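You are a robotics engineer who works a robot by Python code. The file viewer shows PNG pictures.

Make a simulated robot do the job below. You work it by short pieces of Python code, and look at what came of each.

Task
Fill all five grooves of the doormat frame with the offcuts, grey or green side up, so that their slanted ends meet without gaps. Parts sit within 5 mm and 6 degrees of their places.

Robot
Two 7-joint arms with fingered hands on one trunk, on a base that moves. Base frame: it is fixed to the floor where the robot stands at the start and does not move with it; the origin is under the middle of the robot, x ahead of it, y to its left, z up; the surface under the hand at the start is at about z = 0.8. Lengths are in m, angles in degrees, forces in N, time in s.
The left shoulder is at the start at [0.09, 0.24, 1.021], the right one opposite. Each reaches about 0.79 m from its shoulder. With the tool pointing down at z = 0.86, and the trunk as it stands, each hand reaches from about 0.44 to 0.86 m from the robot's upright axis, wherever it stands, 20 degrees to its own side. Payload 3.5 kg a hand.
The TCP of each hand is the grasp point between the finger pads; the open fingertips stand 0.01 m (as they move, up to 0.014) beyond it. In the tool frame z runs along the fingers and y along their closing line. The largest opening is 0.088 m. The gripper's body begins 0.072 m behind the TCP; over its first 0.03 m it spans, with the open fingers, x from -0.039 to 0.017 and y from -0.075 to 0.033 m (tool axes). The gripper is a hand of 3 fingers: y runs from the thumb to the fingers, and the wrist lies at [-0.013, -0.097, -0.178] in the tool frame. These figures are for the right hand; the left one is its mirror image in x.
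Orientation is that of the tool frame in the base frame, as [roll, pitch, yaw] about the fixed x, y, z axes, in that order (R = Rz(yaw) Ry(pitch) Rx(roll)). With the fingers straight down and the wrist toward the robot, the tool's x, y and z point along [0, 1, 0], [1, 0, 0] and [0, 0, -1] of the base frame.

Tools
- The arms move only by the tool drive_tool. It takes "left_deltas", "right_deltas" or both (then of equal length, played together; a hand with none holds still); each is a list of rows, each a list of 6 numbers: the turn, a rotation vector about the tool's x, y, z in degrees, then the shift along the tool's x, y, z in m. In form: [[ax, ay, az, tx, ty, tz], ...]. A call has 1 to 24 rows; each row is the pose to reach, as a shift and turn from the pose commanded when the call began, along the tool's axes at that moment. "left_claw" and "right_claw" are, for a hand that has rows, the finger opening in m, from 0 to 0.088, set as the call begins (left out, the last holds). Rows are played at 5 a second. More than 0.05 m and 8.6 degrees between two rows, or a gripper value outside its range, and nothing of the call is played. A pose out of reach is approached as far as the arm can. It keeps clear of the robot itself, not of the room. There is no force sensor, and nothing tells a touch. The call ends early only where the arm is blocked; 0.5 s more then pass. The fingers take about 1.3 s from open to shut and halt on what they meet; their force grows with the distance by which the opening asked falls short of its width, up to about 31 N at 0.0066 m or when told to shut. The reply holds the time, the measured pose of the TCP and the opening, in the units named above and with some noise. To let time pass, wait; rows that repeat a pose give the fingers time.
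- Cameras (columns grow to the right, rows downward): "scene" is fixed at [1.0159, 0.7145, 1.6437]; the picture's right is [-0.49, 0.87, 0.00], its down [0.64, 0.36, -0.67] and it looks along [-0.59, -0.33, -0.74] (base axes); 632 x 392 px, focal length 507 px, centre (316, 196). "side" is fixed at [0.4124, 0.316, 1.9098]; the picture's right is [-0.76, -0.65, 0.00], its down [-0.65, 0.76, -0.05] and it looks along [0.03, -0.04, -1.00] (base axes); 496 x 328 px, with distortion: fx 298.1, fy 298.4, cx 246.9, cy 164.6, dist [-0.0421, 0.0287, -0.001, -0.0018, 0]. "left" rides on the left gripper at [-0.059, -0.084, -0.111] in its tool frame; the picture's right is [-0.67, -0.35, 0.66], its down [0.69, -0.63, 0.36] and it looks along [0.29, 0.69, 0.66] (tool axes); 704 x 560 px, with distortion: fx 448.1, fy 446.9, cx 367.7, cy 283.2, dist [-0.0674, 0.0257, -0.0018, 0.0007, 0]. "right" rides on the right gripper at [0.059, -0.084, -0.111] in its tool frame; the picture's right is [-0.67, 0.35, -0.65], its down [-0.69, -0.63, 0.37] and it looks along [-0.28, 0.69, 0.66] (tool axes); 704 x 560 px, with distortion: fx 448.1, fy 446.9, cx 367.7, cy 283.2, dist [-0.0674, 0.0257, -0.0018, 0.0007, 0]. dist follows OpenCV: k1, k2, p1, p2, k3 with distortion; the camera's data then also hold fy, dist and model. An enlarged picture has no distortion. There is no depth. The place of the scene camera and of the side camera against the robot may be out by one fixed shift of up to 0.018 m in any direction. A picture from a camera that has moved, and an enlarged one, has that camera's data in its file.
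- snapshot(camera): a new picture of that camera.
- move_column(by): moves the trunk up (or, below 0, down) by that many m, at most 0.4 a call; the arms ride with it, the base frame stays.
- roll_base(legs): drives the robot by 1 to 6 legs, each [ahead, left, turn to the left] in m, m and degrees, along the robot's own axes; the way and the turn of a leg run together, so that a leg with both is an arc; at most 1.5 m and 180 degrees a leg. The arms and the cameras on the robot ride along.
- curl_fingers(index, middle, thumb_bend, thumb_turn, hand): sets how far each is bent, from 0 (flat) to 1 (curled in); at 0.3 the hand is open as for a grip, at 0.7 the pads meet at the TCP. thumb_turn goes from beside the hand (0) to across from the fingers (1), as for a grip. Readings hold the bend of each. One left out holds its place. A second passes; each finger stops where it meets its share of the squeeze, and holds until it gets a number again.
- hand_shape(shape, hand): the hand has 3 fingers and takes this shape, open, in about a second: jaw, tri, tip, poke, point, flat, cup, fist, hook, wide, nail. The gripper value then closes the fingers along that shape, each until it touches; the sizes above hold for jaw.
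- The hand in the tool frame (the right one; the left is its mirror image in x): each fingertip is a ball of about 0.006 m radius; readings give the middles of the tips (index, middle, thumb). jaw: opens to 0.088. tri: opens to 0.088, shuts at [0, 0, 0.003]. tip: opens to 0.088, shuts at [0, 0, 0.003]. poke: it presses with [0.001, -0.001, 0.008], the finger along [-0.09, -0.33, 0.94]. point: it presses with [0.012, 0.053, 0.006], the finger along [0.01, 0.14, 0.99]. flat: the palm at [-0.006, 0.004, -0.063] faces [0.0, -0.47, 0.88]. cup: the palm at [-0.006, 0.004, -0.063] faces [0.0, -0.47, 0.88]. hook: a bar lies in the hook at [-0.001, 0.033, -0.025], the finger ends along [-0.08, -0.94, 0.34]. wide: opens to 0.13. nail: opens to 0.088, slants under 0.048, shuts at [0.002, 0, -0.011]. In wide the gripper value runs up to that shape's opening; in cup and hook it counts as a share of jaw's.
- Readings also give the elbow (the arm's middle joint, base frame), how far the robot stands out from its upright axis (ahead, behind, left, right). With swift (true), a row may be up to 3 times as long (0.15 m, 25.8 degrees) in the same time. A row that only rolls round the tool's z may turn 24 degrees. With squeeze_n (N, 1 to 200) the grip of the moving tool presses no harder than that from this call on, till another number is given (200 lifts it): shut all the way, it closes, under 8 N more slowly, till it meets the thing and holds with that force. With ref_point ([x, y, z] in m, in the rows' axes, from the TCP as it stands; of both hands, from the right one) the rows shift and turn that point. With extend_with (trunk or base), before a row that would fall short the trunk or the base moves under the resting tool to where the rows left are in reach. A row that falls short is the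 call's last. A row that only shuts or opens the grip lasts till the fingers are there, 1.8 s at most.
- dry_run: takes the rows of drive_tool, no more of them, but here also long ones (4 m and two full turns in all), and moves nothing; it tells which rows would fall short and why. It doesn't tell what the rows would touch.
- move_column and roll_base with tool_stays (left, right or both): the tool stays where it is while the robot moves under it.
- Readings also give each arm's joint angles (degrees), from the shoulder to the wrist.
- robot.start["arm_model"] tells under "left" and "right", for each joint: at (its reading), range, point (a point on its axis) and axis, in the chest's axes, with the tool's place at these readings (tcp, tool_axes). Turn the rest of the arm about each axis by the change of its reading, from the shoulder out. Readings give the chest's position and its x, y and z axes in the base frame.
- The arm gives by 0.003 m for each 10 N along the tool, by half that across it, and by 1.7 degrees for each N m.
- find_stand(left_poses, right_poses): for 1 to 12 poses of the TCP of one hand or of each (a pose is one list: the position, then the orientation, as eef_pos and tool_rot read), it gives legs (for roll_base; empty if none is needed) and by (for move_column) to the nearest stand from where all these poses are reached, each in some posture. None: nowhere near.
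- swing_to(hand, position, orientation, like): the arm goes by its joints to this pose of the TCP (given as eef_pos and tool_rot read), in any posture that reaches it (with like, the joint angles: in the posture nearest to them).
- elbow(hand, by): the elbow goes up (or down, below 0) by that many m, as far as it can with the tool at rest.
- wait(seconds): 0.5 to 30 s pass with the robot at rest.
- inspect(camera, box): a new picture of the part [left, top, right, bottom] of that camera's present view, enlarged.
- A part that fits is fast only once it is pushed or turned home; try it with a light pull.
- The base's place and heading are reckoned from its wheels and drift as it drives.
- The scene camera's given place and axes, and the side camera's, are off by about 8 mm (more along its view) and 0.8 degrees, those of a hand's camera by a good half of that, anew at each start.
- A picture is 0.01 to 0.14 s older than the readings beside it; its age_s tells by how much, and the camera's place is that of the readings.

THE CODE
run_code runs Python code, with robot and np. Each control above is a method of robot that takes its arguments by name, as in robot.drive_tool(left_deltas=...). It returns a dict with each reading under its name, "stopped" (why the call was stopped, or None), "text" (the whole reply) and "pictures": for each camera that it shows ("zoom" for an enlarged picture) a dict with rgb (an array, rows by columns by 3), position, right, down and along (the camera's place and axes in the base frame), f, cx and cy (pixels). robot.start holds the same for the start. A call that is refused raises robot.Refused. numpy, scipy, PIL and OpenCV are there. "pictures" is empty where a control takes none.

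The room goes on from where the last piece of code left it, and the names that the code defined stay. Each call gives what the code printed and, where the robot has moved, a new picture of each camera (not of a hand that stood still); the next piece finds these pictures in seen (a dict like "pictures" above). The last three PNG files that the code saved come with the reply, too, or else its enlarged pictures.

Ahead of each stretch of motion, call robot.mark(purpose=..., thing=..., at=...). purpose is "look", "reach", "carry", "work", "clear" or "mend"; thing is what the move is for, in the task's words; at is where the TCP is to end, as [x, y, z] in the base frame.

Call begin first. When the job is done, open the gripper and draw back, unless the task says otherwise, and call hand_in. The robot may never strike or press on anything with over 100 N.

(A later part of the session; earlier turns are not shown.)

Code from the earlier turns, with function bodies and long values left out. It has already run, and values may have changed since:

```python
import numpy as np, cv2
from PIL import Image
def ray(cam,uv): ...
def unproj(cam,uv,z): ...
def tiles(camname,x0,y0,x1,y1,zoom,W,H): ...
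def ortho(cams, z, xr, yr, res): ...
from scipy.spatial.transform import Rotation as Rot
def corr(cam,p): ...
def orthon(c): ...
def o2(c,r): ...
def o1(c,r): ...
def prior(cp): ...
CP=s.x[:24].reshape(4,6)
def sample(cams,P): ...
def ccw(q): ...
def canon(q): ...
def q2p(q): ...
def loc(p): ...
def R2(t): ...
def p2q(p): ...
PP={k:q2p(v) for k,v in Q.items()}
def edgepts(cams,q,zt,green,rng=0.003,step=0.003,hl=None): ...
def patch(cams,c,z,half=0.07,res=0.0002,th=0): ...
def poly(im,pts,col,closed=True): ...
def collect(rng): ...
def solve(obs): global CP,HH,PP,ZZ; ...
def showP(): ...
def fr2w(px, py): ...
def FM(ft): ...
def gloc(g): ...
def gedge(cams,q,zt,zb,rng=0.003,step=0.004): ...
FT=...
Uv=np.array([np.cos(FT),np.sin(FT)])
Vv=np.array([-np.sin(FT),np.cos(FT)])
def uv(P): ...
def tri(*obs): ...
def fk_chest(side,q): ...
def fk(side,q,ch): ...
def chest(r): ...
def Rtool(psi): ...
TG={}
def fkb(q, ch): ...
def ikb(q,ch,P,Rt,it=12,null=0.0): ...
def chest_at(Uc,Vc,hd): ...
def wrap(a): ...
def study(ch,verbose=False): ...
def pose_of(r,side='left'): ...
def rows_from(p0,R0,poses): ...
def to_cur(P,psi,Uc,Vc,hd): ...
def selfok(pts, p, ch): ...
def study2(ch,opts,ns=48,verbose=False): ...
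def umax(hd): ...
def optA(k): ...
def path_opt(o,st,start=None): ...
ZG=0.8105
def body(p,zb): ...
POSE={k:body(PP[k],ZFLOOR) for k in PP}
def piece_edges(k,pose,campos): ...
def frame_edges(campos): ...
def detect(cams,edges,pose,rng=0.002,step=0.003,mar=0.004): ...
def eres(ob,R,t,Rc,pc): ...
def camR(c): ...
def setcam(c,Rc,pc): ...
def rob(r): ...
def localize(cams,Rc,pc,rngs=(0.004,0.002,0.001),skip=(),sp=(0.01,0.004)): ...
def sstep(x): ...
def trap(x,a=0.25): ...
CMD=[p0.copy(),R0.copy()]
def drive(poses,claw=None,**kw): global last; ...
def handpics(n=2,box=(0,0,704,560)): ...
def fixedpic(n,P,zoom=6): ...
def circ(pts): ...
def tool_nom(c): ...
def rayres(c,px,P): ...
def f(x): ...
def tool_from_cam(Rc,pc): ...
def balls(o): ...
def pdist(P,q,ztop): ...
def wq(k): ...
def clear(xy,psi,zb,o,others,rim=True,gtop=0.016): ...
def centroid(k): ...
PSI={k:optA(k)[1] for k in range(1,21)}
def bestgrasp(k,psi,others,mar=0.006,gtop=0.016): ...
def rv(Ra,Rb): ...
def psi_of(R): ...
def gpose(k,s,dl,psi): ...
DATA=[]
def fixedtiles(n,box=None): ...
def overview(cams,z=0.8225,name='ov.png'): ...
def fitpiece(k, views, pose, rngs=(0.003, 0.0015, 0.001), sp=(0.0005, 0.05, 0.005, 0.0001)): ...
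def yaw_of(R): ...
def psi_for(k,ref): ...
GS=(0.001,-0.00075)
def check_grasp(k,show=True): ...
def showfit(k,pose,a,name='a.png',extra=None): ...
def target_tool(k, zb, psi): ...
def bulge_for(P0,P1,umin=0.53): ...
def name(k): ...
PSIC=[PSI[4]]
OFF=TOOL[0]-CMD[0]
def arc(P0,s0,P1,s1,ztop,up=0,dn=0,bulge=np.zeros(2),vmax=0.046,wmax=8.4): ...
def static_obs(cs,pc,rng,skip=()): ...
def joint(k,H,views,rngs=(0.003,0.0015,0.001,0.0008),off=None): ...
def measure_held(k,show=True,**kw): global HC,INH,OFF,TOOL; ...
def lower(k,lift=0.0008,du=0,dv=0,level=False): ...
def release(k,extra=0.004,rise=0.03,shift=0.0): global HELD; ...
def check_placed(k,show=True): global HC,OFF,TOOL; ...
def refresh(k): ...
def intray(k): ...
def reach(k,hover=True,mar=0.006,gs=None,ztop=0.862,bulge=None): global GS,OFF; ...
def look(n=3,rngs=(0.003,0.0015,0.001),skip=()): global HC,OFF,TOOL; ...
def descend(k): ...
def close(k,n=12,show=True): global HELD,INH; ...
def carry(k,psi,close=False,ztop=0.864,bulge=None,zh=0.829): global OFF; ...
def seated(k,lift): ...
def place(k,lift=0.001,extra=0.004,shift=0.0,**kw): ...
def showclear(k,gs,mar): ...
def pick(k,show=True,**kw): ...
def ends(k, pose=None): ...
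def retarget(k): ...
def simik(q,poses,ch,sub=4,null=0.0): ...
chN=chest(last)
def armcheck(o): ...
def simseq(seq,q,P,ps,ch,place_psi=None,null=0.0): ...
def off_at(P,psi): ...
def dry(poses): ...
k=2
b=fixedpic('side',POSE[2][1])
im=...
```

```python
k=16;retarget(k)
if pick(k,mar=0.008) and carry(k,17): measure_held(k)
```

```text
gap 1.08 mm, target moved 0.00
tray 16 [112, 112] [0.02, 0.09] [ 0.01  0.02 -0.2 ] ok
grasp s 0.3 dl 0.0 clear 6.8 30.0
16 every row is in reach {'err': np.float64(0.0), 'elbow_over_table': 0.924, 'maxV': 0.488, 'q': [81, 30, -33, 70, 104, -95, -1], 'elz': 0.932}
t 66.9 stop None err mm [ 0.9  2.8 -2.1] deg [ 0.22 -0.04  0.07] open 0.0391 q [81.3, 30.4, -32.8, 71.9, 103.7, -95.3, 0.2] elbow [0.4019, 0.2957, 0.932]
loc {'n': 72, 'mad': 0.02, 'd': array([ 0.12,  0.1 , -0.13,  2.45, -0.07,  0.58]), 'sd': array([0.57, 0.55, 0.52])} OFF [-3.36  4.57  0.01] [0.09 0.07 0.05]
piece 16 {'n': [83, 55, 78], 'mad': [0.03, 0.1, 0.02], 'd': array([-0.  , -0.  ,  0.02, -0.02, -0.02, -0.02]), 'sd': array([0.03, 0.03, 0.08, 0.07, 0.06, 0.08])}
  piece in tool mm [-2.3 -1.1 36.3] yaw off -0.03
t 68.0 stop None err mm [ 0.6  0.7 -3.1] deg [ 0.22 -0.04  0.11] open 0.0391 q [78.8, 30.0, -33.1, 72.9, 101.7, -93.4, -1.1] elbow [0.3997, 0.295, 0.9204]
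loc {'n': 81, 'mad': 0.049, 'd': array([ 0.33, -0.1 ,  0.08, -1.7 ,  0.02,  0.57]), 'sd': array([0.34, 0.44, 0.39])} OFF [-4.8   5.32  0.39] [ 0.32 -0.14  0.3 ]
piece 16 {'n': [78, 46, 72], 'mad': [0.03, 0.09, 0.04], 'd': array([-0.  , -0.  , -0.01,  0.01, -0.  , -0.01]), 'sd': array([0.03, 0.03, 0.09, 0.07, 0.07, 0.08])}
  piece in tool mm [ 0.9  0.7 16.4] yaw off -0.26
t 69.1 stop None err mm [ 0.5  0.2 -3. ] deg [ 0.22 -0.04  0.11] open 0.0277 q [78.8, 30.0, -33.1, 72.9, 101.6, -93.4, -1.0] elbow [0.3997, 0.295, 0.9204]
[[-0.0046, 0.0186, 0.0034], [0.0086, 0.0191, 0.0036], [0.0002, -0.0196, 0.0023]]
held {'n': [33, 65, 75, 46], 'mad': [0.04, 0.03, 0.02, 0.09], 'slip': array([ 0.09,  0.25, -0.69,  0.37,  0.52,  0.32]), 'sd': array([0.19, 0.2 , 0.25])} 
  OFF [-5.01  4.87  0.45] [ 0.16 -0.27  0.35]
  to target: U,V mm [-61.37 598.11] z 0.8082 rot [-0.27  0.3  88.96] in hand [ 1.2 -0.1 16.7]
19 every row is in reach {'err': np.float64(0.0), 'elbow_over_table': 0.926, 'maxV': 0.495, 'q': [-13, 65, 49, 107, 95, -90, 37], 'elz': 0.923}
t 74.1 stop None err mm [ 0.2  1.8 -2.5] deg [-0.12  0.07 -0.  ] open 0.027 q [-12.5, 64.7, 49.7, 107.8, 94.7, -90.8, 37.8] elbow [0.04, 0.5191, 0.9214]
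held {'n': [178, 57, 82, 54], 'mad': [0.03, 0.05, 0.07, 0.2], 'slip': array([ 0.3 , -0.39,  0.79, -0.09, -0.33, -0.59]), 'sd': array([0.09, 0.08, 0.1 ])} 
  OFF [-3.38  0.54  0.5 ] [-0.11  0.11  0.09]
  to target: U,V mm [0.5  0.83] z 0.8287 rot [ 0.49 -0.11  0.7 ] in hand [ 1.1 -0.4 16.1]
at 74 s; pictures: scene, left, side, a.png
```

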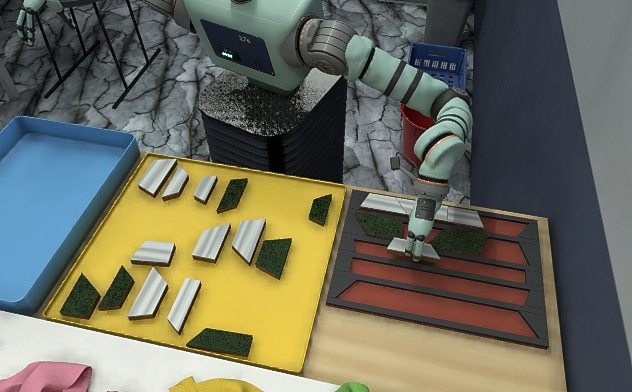

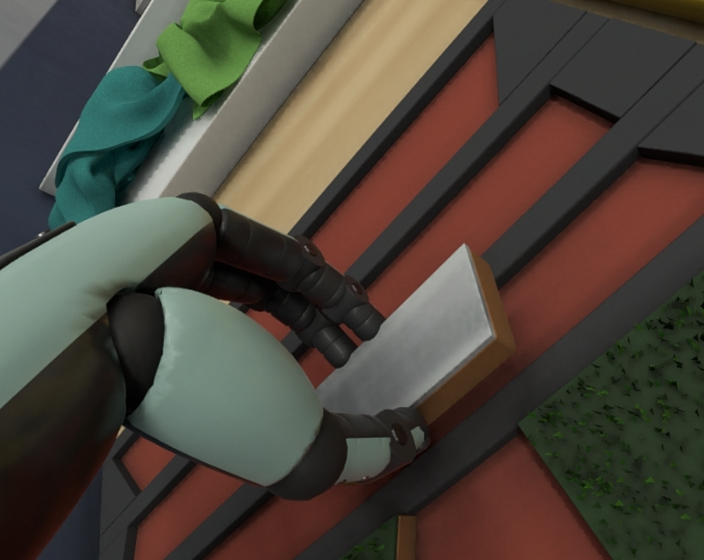

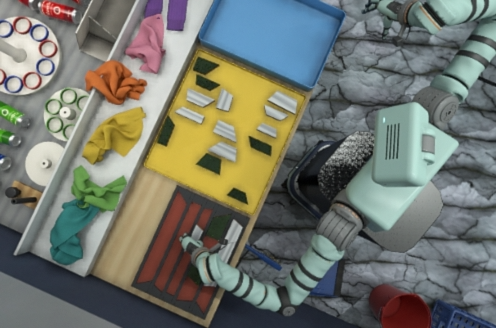

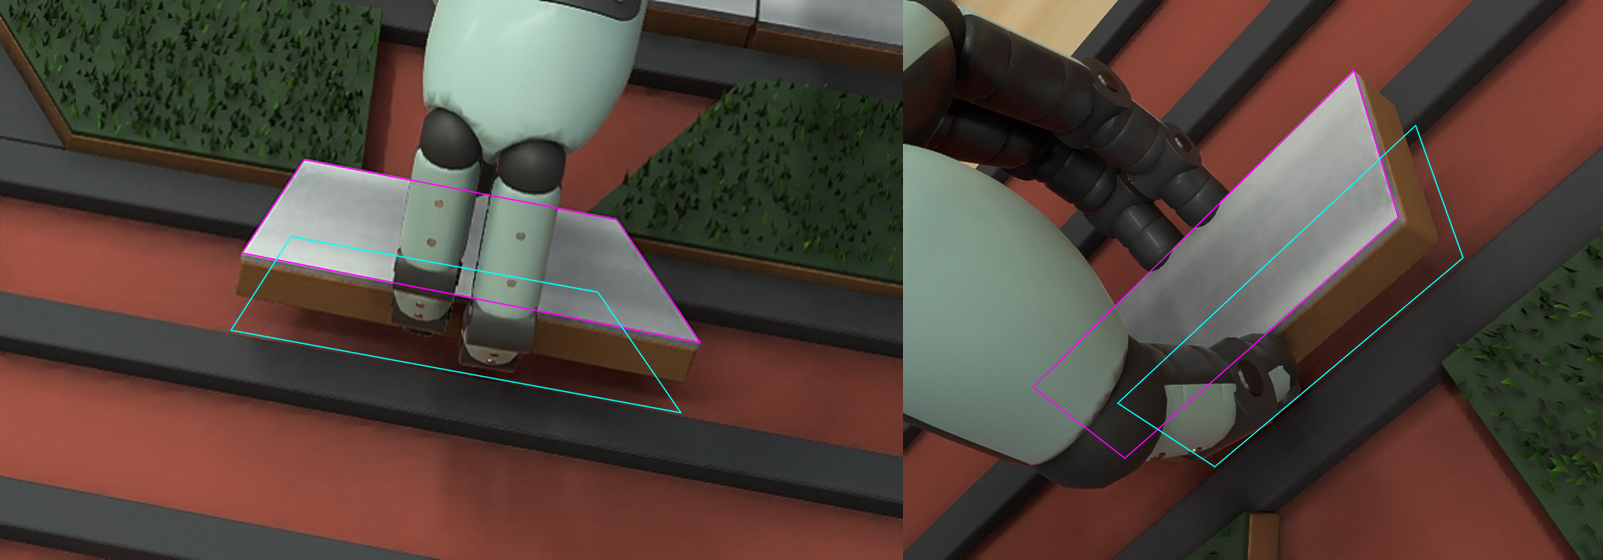

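```python
if place(16,0.0013,0.004):
    k=10;retarget(k)
    if pick(k,hover=False,mar=0.010) and carry(k,17): measure_held(k)
```

```text
t 75.3 stop None err mm [ 1.2  1.  -1.1] deg [-0.15  0.16 -0.31] open 0.027 q [-12.0, 63.2, 47.6, 107.8, 92.1, -89.1, 37.1] elbow [0.0402, 0.5168, 0.9127]
held {'n': [176, 57, 84, 54], 'mad': [0.03, 0.06, 0.07, 0.19], 'slip': array([-0.04, -0.05, -0.07,  0.01,  0.11,  0.1 ]), 'sd': array([0.08, 0.08, 0.08])} 
  OFF [-3.15 -0.01  1.64] [-0.16  0.23 -0.1 ]
  to target: U,V mm [-0.14  0.59] z 0.8128 rot [ 0.57 -0.17  0.12] in hand [ 1.1 -0.3 16.2]
t 77.1 stop None err mm [ 0.4  0.8 -0.3] deg [-0.15  0.16 -0.31] open 0.0345 q [-13.4, 67.0, 51.1, 107.3, 96.6, -91.6, 39.3] elbow [0.0438, 0.5254, 0.9318]
placed 16 [91, 60] [0.02, 0.07] off U,V mm [-0.16 -0.32] z-floor 0.2 rot [-0.26  0.46  0.21] sd [0.24 0.27 0.17 0.11 0.11 0.12]
   flat fit [-0.05 -0.26] 0.15
gap 0.96 mm, target moved -0.12
tray 10 [86, 89] [0.07, 0.1] [ 0.07 -0.01 -0.18] ok
grasp s 0.2 dl 0.0 clear 7.3 10.0
17 every row is in reach {'err': np.float64(0.0), 'elbow_over_table': 0.903, 'maxV': 0.495, 'q': [57, 56, -29, 123, 107, -89, 19], 'elz': 0.903}
t 81.6 stop None err mm [-0.3  0.9 -3.5] deg [-0.03  0.1  -0.18] open 0.0391 q [56.7, 57.0, -29.7, 123.8, 106.2, -88.9, 18.8] elbow [0.3057, 0.4441, 0.9022]
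loc {'n': 215, 'mad': 0.05, 'd': array([ 0.12,  0.1 , -0.09, -1.14, -0.42,  0.02]), 'sd': array([0.11, 0.1 , 0.22])} OFF [-4.87  3.8  -0.07] [ 0.09  0.26 -0.02]
piece 10 {'n': [68, 20, 59], 'mad': [0.08, 0.1, 0.05], 'd': array([-0.  , -0.  , -0.06,  0.04,  0.08,  0.03]), 'sd': array([0.03, 0.03, 0.12, 0.07, 0.06, 0.08])}
  piece in tool mm [ 1.8 -0.4 15.6] yaw off -0.04
t 82.7 stop None err mm [-0.2  1.  -3.5] deg [ 0.1   0.03 -0.18] open 0.028 q [56.7, 57.0, -29.7, 123.8, 106.2, -88.9, 18.8] elbow [0.3057, 0.4441, 0.9022]
[[-0.0048, 0.0195, 0.0023], [0.0091, 0.0199, 0.0031], [-0.0004, -0.019, 0.0026]]
held {'n': [176, 54, 59, 25], 'mad': [0.05, 0.02, 0.07, 0.09], 'slip': array([ 0.43, -0.01, -1.75, -0.4 ,  1.07, -0.37]), 'sd': array([0.17, 0.13, 0.17])} 
  OFF [-4.72  4.08 -0.24] [ 0.05  0.23 -0.03]
  to target: U,V mm [ 79.66 388.85] z 0.8088 rot [-0.21 -0.36 88.2 ] in hand [ 1.4  0.5 15.3]
16 every row is in reach {'err': np.float64(0.0), 'elbow_over_table': 0.916, 'maxV': 0.491, 'q': [-13, 71, 42, 119, 90, -87, 53], 'elz': 0.945}
t 86.8 stop None err mm [-0.   3.9 -1.2] deg [-0.07 -0.12  0.05] open 0.0262 q [-13.2, 69.9, 42.8, 119.3, 90.2, -88.4, 53.4] elbow [0.0545, 0.5302, 0.9402]
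held {'n': [143, 49, 57, 36], 'mad': [0.09, 0.04, 0.1, 0.2], 'slip': array([ 0.55,  0.97,  1.51,  0.43, -0.47, -0.03]), 'sd': array([0.11, 0.11, 0.11])} 
  OFF [-4.24  2.54  1.14] [ 0.06 -0.08  0.14]
  to target: U,V mm [ 0.79 -1.81] z 0.829 rot [-0.99 -1.01  1.36] in hand [ 1.9 -0.  15.3]
at 87 s; pictures: scene, left, side, p.png, a.png
```

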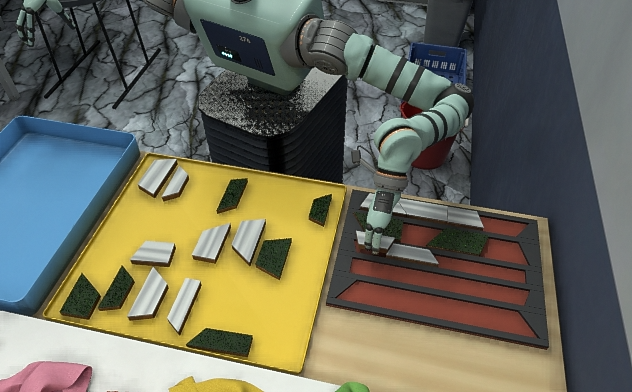

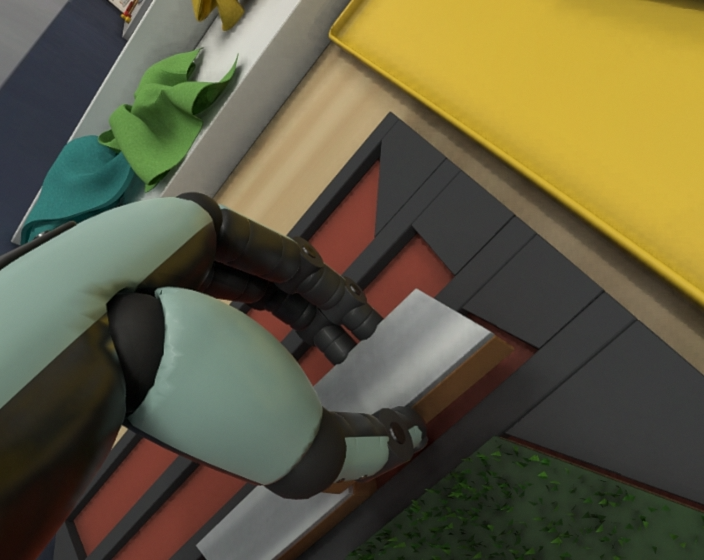

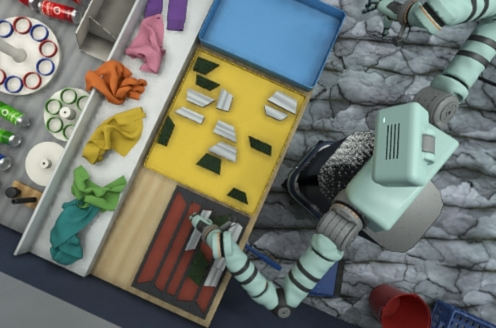

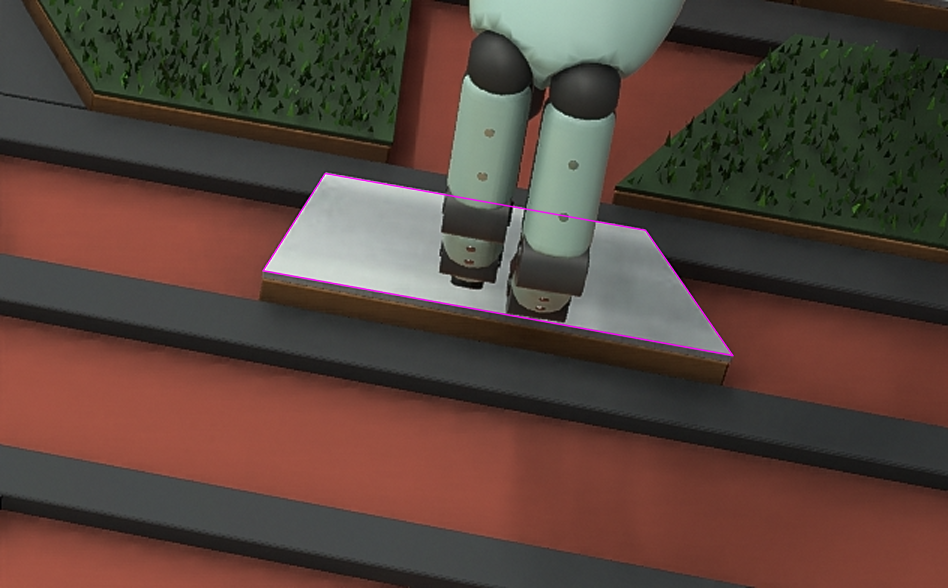

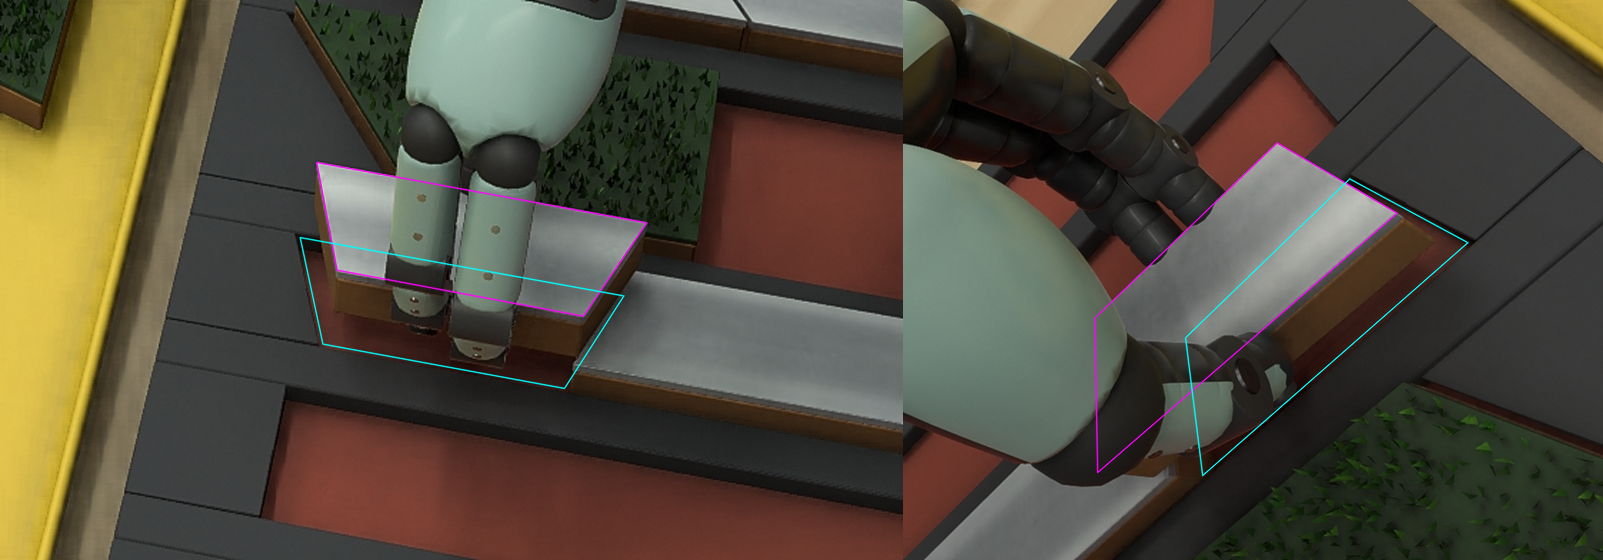

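```python
def lower(k,lift=0.0008,du=0,dv=0,level=False):
    R,t=POSE[k];Rt=Rot.from_euler('z',TG[k][2]).as_matrix();d=rv(Rt,R)
    dR=Rot.from_rotvec(np.radians(d if level else [0,0,d[2]])).as_matrix()
    tgt=np.r_[TG[k][:2]+du*Uv+dv*Vv,ZG+lift];pt=tgt-dR@(t-TOOL[0]);Pc=pt-OFF;P0=CMD[0].copy();Rn=dR@CMD[1]
    poses=[(np.r_[Pc[:2],P0[2]+(Pc-P0)[2]*b],Rn) for b in(0.03,0.22,0.65,1)]
    robot.mark(purpose='carry',thing=name(k),at=list(map(float,Pc)))
    drive(poses);PSIC[0]+=d[2]
place(10,0.002,0.003,0.0005);check_placed(2,False);check_placed(16,False)
```

```text
t 88.0 stop None err mm [-0.4  2.4 -0.4] deg [-0.    0.   -0.01] open 0.0262 q [-12.6, 69.0, 39.7, 119.7, 86.6, -86.9, 55.1] elbow [0.0524, 0.5276, 0.9344]
held {'n': [135, 51, 57, 35], 'mad': [0.07, 0.06, 0.06, 0.21], 'slip': array([-0.1 , -5.84,  0.18, -0.88, -0.28, -0.62]), 'sd': array([0.1 , 0.11, 0.11])} 
  OFF [-4.23  1.98  2.13] [-0.09 -0.22  0.06]
  to target: U,V mm [0.42 1.46] z 0.8141 rot [4.73 0.9  0.31] in hand [ 1.  -0.3 14.6]
NOT SEATED
placed 2 [56] [0.01] off U,V mm [-0.49  0.28] z-floor 0.12 rot [0.05 0.15 0.06] sd [0.94 0.87 0.47 1.27 0.4  1.62]
   flat fit [-0.57  0.25] 0.11
placed 16 [112, 92] [0.02, 0.21] off U,V mm [-0.19 -0.23] z-floor 0.2 rot [-0.26  0.64  0.19] sd [0.19 0.23 0.11 0.08 0.09 0.08]
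   flat fit [-0.05 -0.19] 0.13
at 88 s; pictures: scene, left, side, a.png
```

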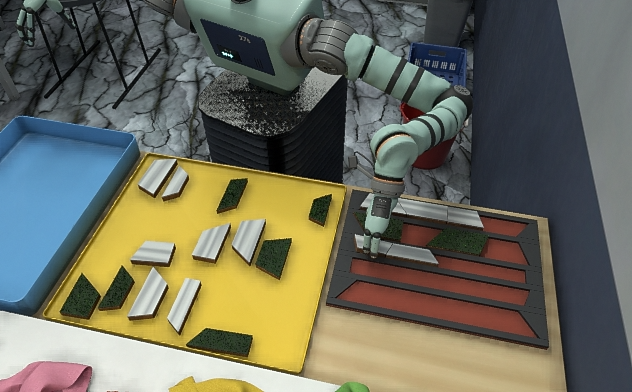

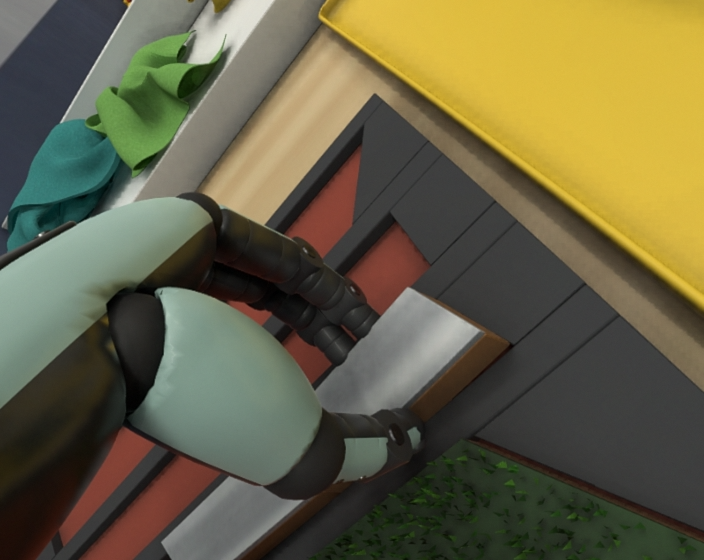

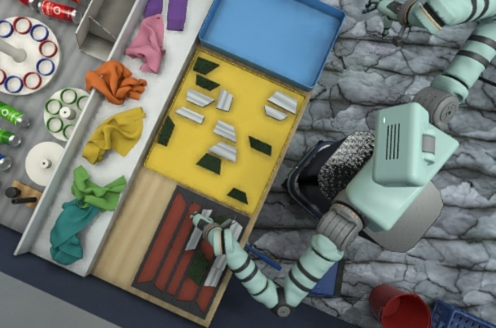

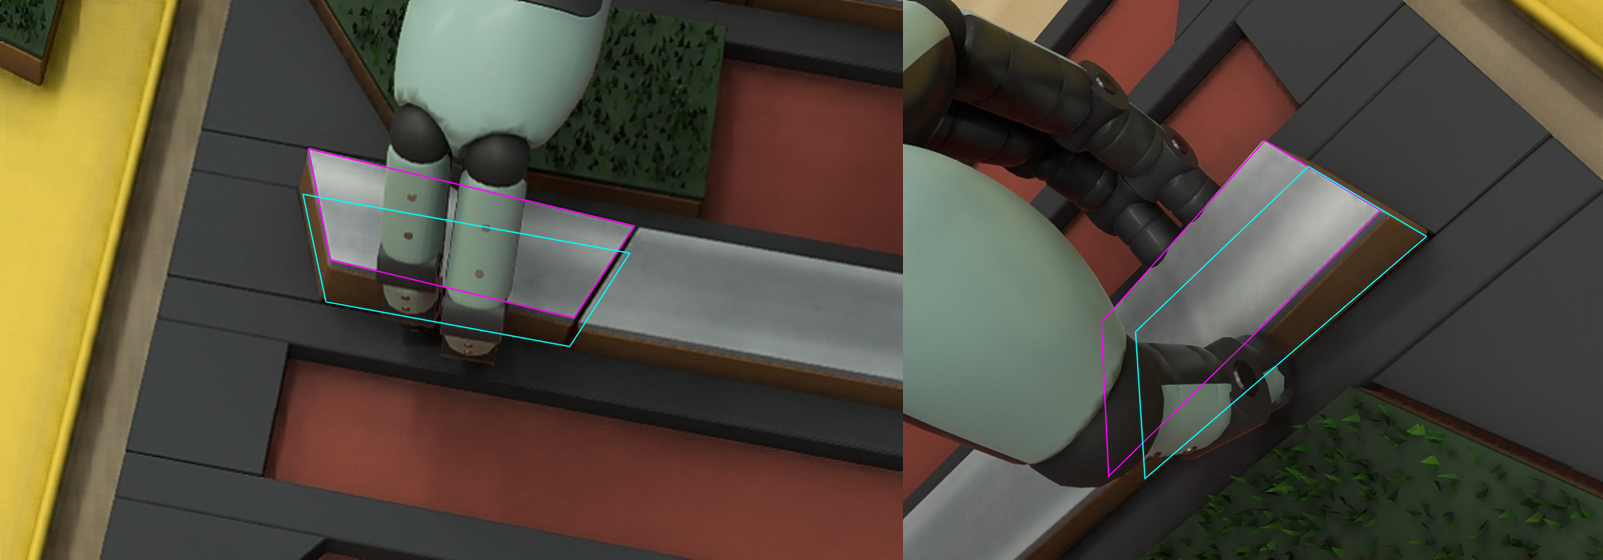

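```python
def reseat(k,lift,up=0.0012):
    R,t=POSE[k];Rt=Rot.from_euler('z',TG[k][2]).as_matrix();d=np.radians(rv(Rt,R));poses=[]
    for fr,dz in((0.0,up),(0.5,up),(1,0.5*up),(1,None)):
        dR=Rot.from_rotvec(d*fr).as_matrix();tgt=np.r_[TG[k][:2],t[2]+dz if dz is not None else ZG+lift]
        if fr==1 and dz is not None: tgt[2]=(t[2]+ZG+lift)/2+dz
        poses.append((tgt-dR@(t-TOOL[0])-OFF,dR@CMD[1]))
    robot.mark(purpose='mend',thing=name(k),at=list(map(float,poses[-1][0])))
    drive(poses);PSIC[0]+=np.degrees(d[2])
reseat(10,0.002);measure_held(10);print(seated(10,0.002))
```

```text
t 89.2 stop None err mm [-0.3  1.7 -1.5] deg [-0.15 -0.15 -0.26] open 0.0261 q [-12.8, 70.4, 37.8, 121.7, 82.1, -87.9, 57.5] elbow [0.0542, 0.5297, 0.9373]
held {'n': [137, 49, 57, 32], 'mad': [0.06, 0.03, 0.09, 0.2], 'slip': array([ 0.1 ,  1.24, -0.52, -0.13,  0.01,  0.41]), 'sd': array([0.09, 0.11, 0.09])} 
  OFF [-4.07  1.46  1.45] [-0.11 -0.24 -0.27]
  to target: U,V mm [-0.04  0.66] z 0.8114 rot [-1.14 -0.39 -0.23] in hand [ 0.8 -0.3 15. ]
True
at 89 s; pictures: scene, left, side, a.png
```

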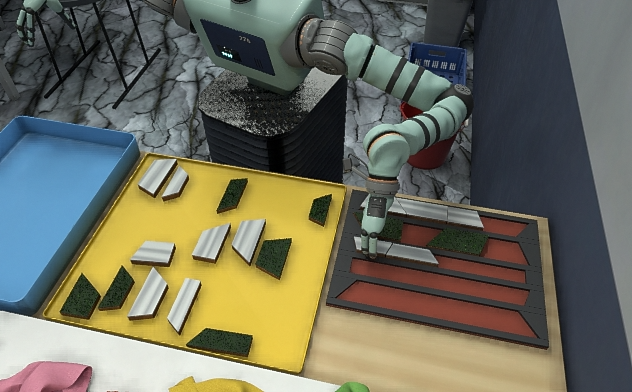

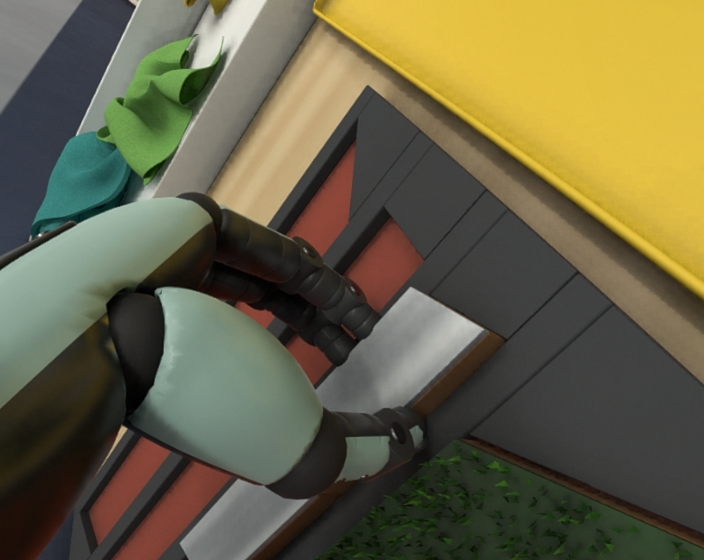

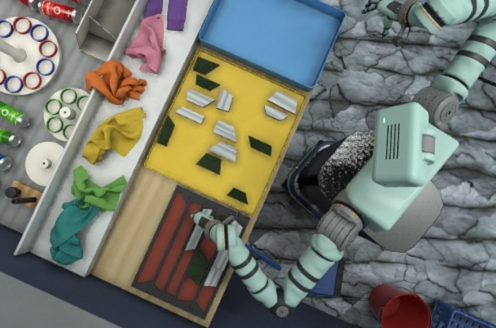

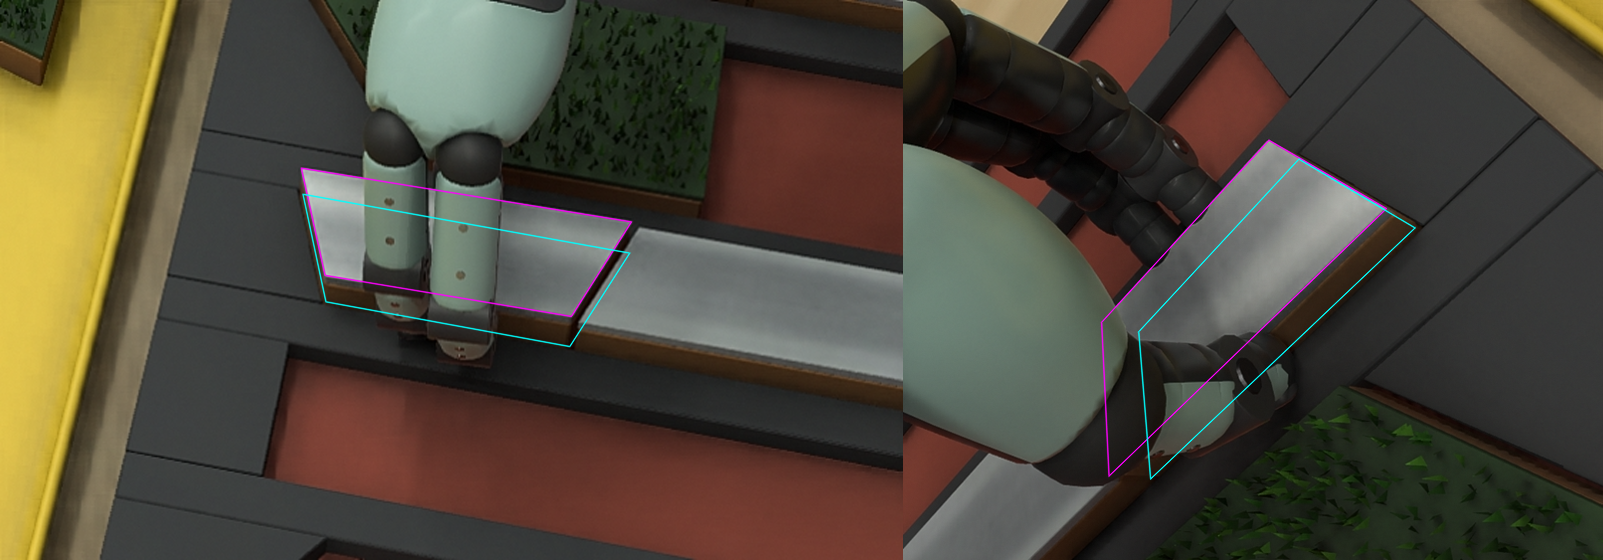

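```python
def mk(Ps,ss):
    # level tool poses; any lean of the present pose fades out over the first rows
    tl=Rot.from_matrix(CMD[1]@Rtool(PSIC[0]).T).as_rotvec()
    return [(p,Rot.from_rotvec(tl*(1-sstep((i+1)/5))).as_matrix()@Rtool(s)) for i,(p,s) in enumerate(zip(Ps,ss))]
def fits(poses):
    pr=[tuple(CMD)]+poses
    return all(np.linalg.norm(rv(b[1],a[1]))<8.58 and np.linalg.norm(b[0]-a[0])<0.0495 for a,b in zip(pr,pr[1:])) and len(poses)<=24
def plan(Pc,ps,ztop,up,dn,bulge):
    P0=CMD[0].copy();bg=bulge_for(P0,Pc) if bulge is None else bulge
    for w in(8.4,8.0,7.5):
        poses=mk(*arc(P0,PSIC[0],Pc,ps,ztop,up,dn,bg,wmax=w))
        if fits(poses): return poses,{}
    return mk(*arc(P0,PSIC[0],Pc,ps,ztop,up,dn,bg,wmax=12,vmax=0.055)),dict(swift=True)
def reach(k,hover=True,mar=0.006,gs=None,ztop=0.862,bulge=None):
    global OFF,GS
    PSI[k]=psi_for(k,PSI[k])
    if gs is None:
        s,dl,c=bestgrasp(k,PSI[k],intray(k),mar);print('grasp s %.1f dl %.1f clear %.1f %.1f'%(s*1e3,dl*1e3,c[0]*1e3,c[1]*1e3));gs=(s,dl)
    GS=gs;G=gpose(k,GS[0],GS[1]+0.0005,PSI[k]);off=off_at(G,PSI[k]);Pc=G-off+np.array([0,0,0.02 if hover else 0])
    poses,kw=plan(Pc,PSI[k],max(ztop,CMD[0][2]),0,0.5 if hover else 3,bulge);ok,t=dry(poses);print(len(poses),kw,t)
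    if not ok: return False
    robot.mark(purpose='reach',thing=name(k),at=list(map(float,G-off)))
    r=drive(poses,PP[k][3]+mar,**kw);PSIC[0]=PSI[k];OFF=off;return r['stopped'] is None
def carry(k,psi,ztop=0.864,bulge=None,zh=0.8295):
    global OFF
    P,ps=target_tool(k,zh,psi);off=off_at(P,ps);Pc=P-off
    poses,kw=plan(Pc,ps,ztop-OFF[2],1.5,1.5,bulge);ok,t=dry(poses);print(len(poses),kw,t)
    if not ok: return False
    robot.mark(purpose='carry',thing=name(k),at=list(map(float,Pc)))
    r=drive(poses,**kw);PSIC[0]=ps;OFF=off;return r['stopped'] is None
release(10,0.003,shift=0.0005);check_placed(10);check_placed(2,False)
k=9;retarget(k)
if abs(POSE[10][1][2]-ZG)<0.0008 and pick(k,hover=False,mar=0.012) and carry(k,17): measure_held(k)
```

```text
t 91.0 stop None err mm [ 0.8  0.9 -1.3] deg [-0.13 -0.25 -0.26] open 0.0324 q [-13.8, 73.7, 42.4, 121.5, 87.7, -90.8, 59.0] elbow [0.0608, 0.5328, 0.9582]
placed 10 [67, 34] [0.02, 0.15] off U,V mm [-0.1  -0.86] z-floor 0.02 rot [-0.02  0.64 -0.18] sd [0.57 0.34 0.4  0.19 0.21 0.28]
   flat fit [ 0.04 -0.9 ] -0.06
placed 2 [48] [0.01] off U,V mm [-0.56  0.29] z-floor 0.05 rot [0.06 0.16 0.1 ] sd [1.04 1.07 0.49 1.31 0.4  1.63]
   flat fit [-0.57  0.27] 0.12
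gap 1.15 mm, target moved 0.00
tray 9 [119, 58] [0.07, 0.09] [0.01 0.04 0.02] ok
grasp s -0.7 dl 0.0 clear 30.0 30.0
17 {} every row is in reach {'err': np.float64(0.0), 'elbow_over_table': 0.919, 'maxV': 0.495, 'q': [46, 67, -20, 126, 113, -85, 9], 'elz': 0.919}
t 95.4 stop None err mm [-2.4  1.1 -2.6] deg [-0.22  0.04  0.09] open 0.0473 q [45.1, 68.0, -19.6, 127.5, 113.3, -84.6, 8.9] elbow [0.2525, 0.489, 0.922]
loc {'n': 248, 'mad': 0.067, 'd': array([ 0.11,  0.11, -0.07, -1.27, -0.13,  0.61]), 'sd': array([0.23, 0.19, 0.19])} OFF [-5.26  3.57  0.54] [-0.17  0.16  0.12]
piece 9 {'n': [101, 29, 70], 'mad': [0.1, 0.11, 0.18], 'd': array([-0.  ,  0.  , -0.19, -0.08,  0.11, -0.04]), 'sd': array([0.03, 0.03, 0.14, 0.13, 0.08, 0.09])}
  piece in tool mm [ 2.2 -0.2 14.9] yaw off -0.31
t 96.7 stop None err mm [-2.4  1.1 -2.6] deg [-0.22  0.04  0.09] open 0.0329 q [45.1, 68.0, -19.6, 127.5, 113.3, -84.6, 8.9] elbow [0.2525, 0.489, 0.922]
[[-0.005, 0.0211, 0.0024], [0.009, 0.0222, 0.0024], [0.0002, -0.0228, 0.0026]]
held {'n': [201, 56, 74, 30], 'mad': [0.06, 0.07, 0.1, 0.11], 'slip': array([-0.63,  0.14,  0.6 , -0.09,  0.31, -0.04]), 'sd': array([0.22, 0.25, 0.29])} 
  OFF [-5.48  3.6   0.39] [-0.16  0.15  0.17]
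  to target: U,V mm [127.28 510.87] z 0.8083 rot [ 0.19  0.69 90.41] in hand [ 2.1 -0.3 14.9]
18 {} every row is in reach {'err': np.float64(0.0), 'elbow_over_table': 0.932, 'maxV': 0.564, 'q': [-5, 74, 43, 75, 100, -82, 13], 'elz': 0.952}
t 101.3 stop None err mm [-0.8  1.5 -2.8] deg [-0.06  0.19 -0.19] open 0.0313 q [-5.2, 74.3, 43.5, 75.3, 100.5, -81.9, 12.9] elbow [0.0874, 0.534, 0.9532]
held {'n': [115, 55, 77, 17], 'mad': [0.02, 0.11, 0.09, 0.2], 'slip': array([ 0.52, -0.6 , -0.56,  0.18, -0.12,  0.45]), 'sd': array([0.16, 0.16, 0.19])} 
  OFF [-3.76 -0.17  0.84] [ 0.01  0.1  -0.19]
  to target: U,V mm [0.6  0.22] z 0.8284 rot [ 0.25 -0.02 -0.37] in hand [ 2.3 -0.4 15.3]
at 101 s; pictures: scene, left, side, p.png, a.png
```

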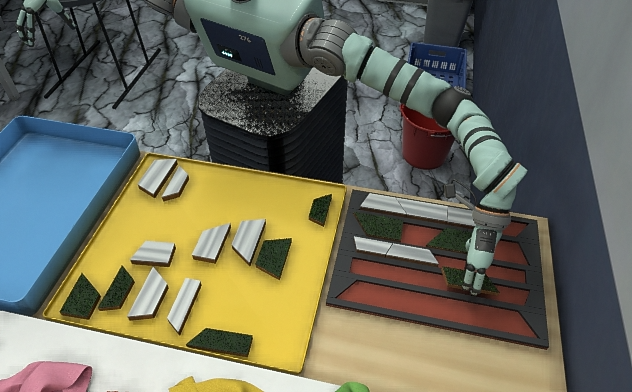

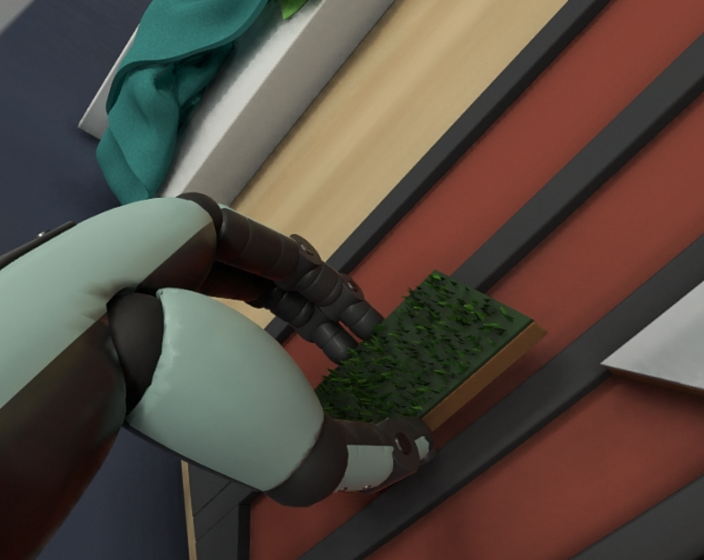

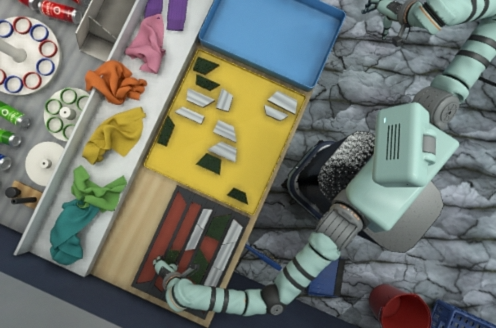

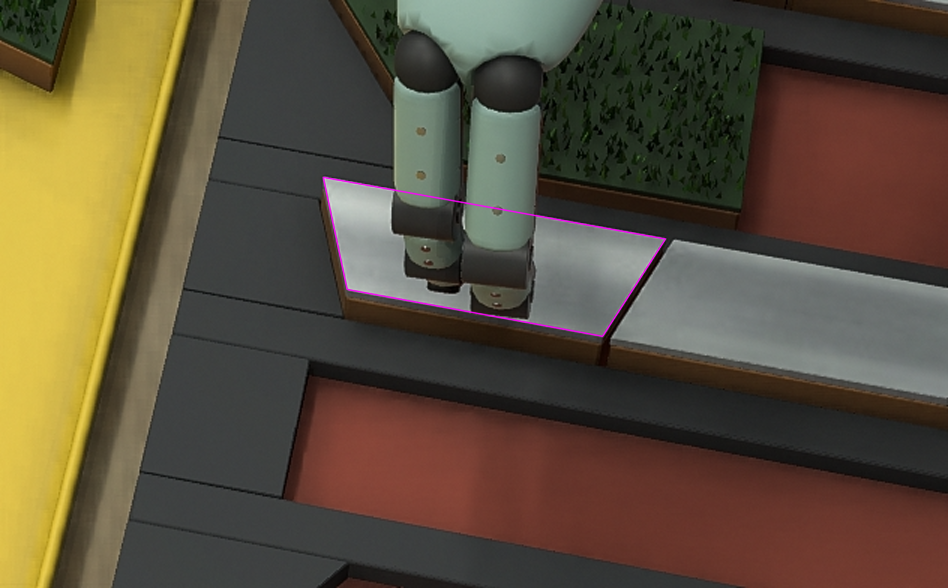

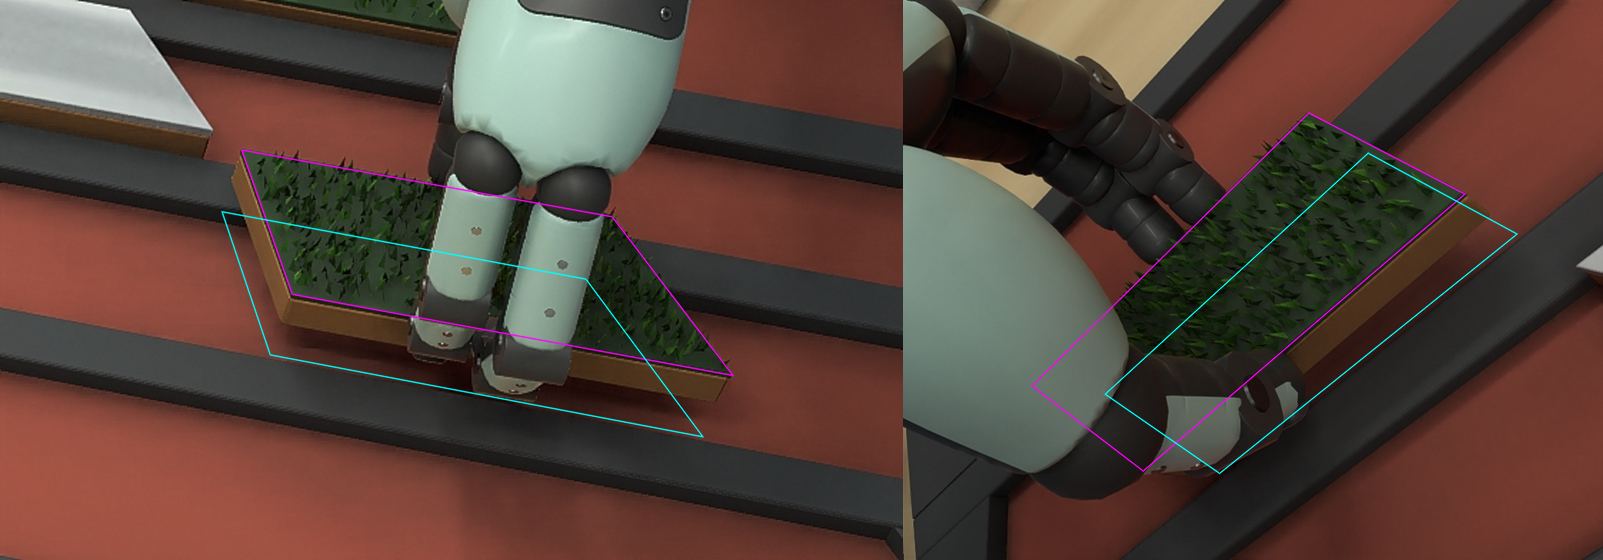

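```python
place(9,0.0015,0.004,dv=0.0002)
zz=corr(orthon(robot.inspect(camera='side',box=[140,235,290,328])['pictures']['zoom']),CP[1])
ims=[]
for z in(1.0,1.06):
    im,tp=patch([zz],R2(FT)@np.array([0.5,0.6]),z,0.17,0.0005,FT)
    for v in(0.6,0.65,0.7,0.742): poly(im,tp(np.array([0.3*Uv+v*Vv,0.7*Uv+v*Vv])),(255,0,0),False)
    ims.append(im)
Image.fromarray(np.hstack(ims)).save('w.png');print(uv(TOOL[0]),uv(TG[5][:2]))
```

```text
t 102.4 stop None err mm [ 0.3  1.3 -0.3] deg [-0.06  0.19  0.18] open 0.0313 q [-4.3, 73.0, 41.9, 74.9, 99.1, -80.1, 11.7] elbow [0.0865, 0.5347, 0.9439]
held {'n': [114, 51, 72, 0], 'mad': [0.03, 0.06, 0.07, 9], 'slip': array([ 0.06, -0.01, -0.22, -0.07, -0.24, -0.16]), 'sd': array([0.19, 0.18, 0.19])} 
  OFF [-3.35 -0.21  1.52] [-0.11  0.05  0.16]
  to target: U,V mm [-0.12  0.06] z 0.8128 rot [ 0.38 -0.03 -0.57] in hand [ 2.2 -0.7 15.2]
t 104.2 stop None err mm [-0.1  1.6 -2.7] deg [-0.06  0.19  0.18] open 0.0388 q [-5.7, 75.9, 44.6, 74.9, 102.0, -83.2, 13.8] elbow [0.0858, 0.5383, 0.9603]
placed 9 [86] [0.01] off U,V mm [ 0.35 -0.74] z-floor 0.4 rot [-0.2   0.7   0.68] sd [0.79 0.66 0.55 1.21 0.28 1.62]
   flat fit [ 0.34 -0.64] 0.64
[0.6029 0.5531] [0.6021 0.6345]
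at 104 s; pictures: scene, left, side, a.png, p.png, w.png
```

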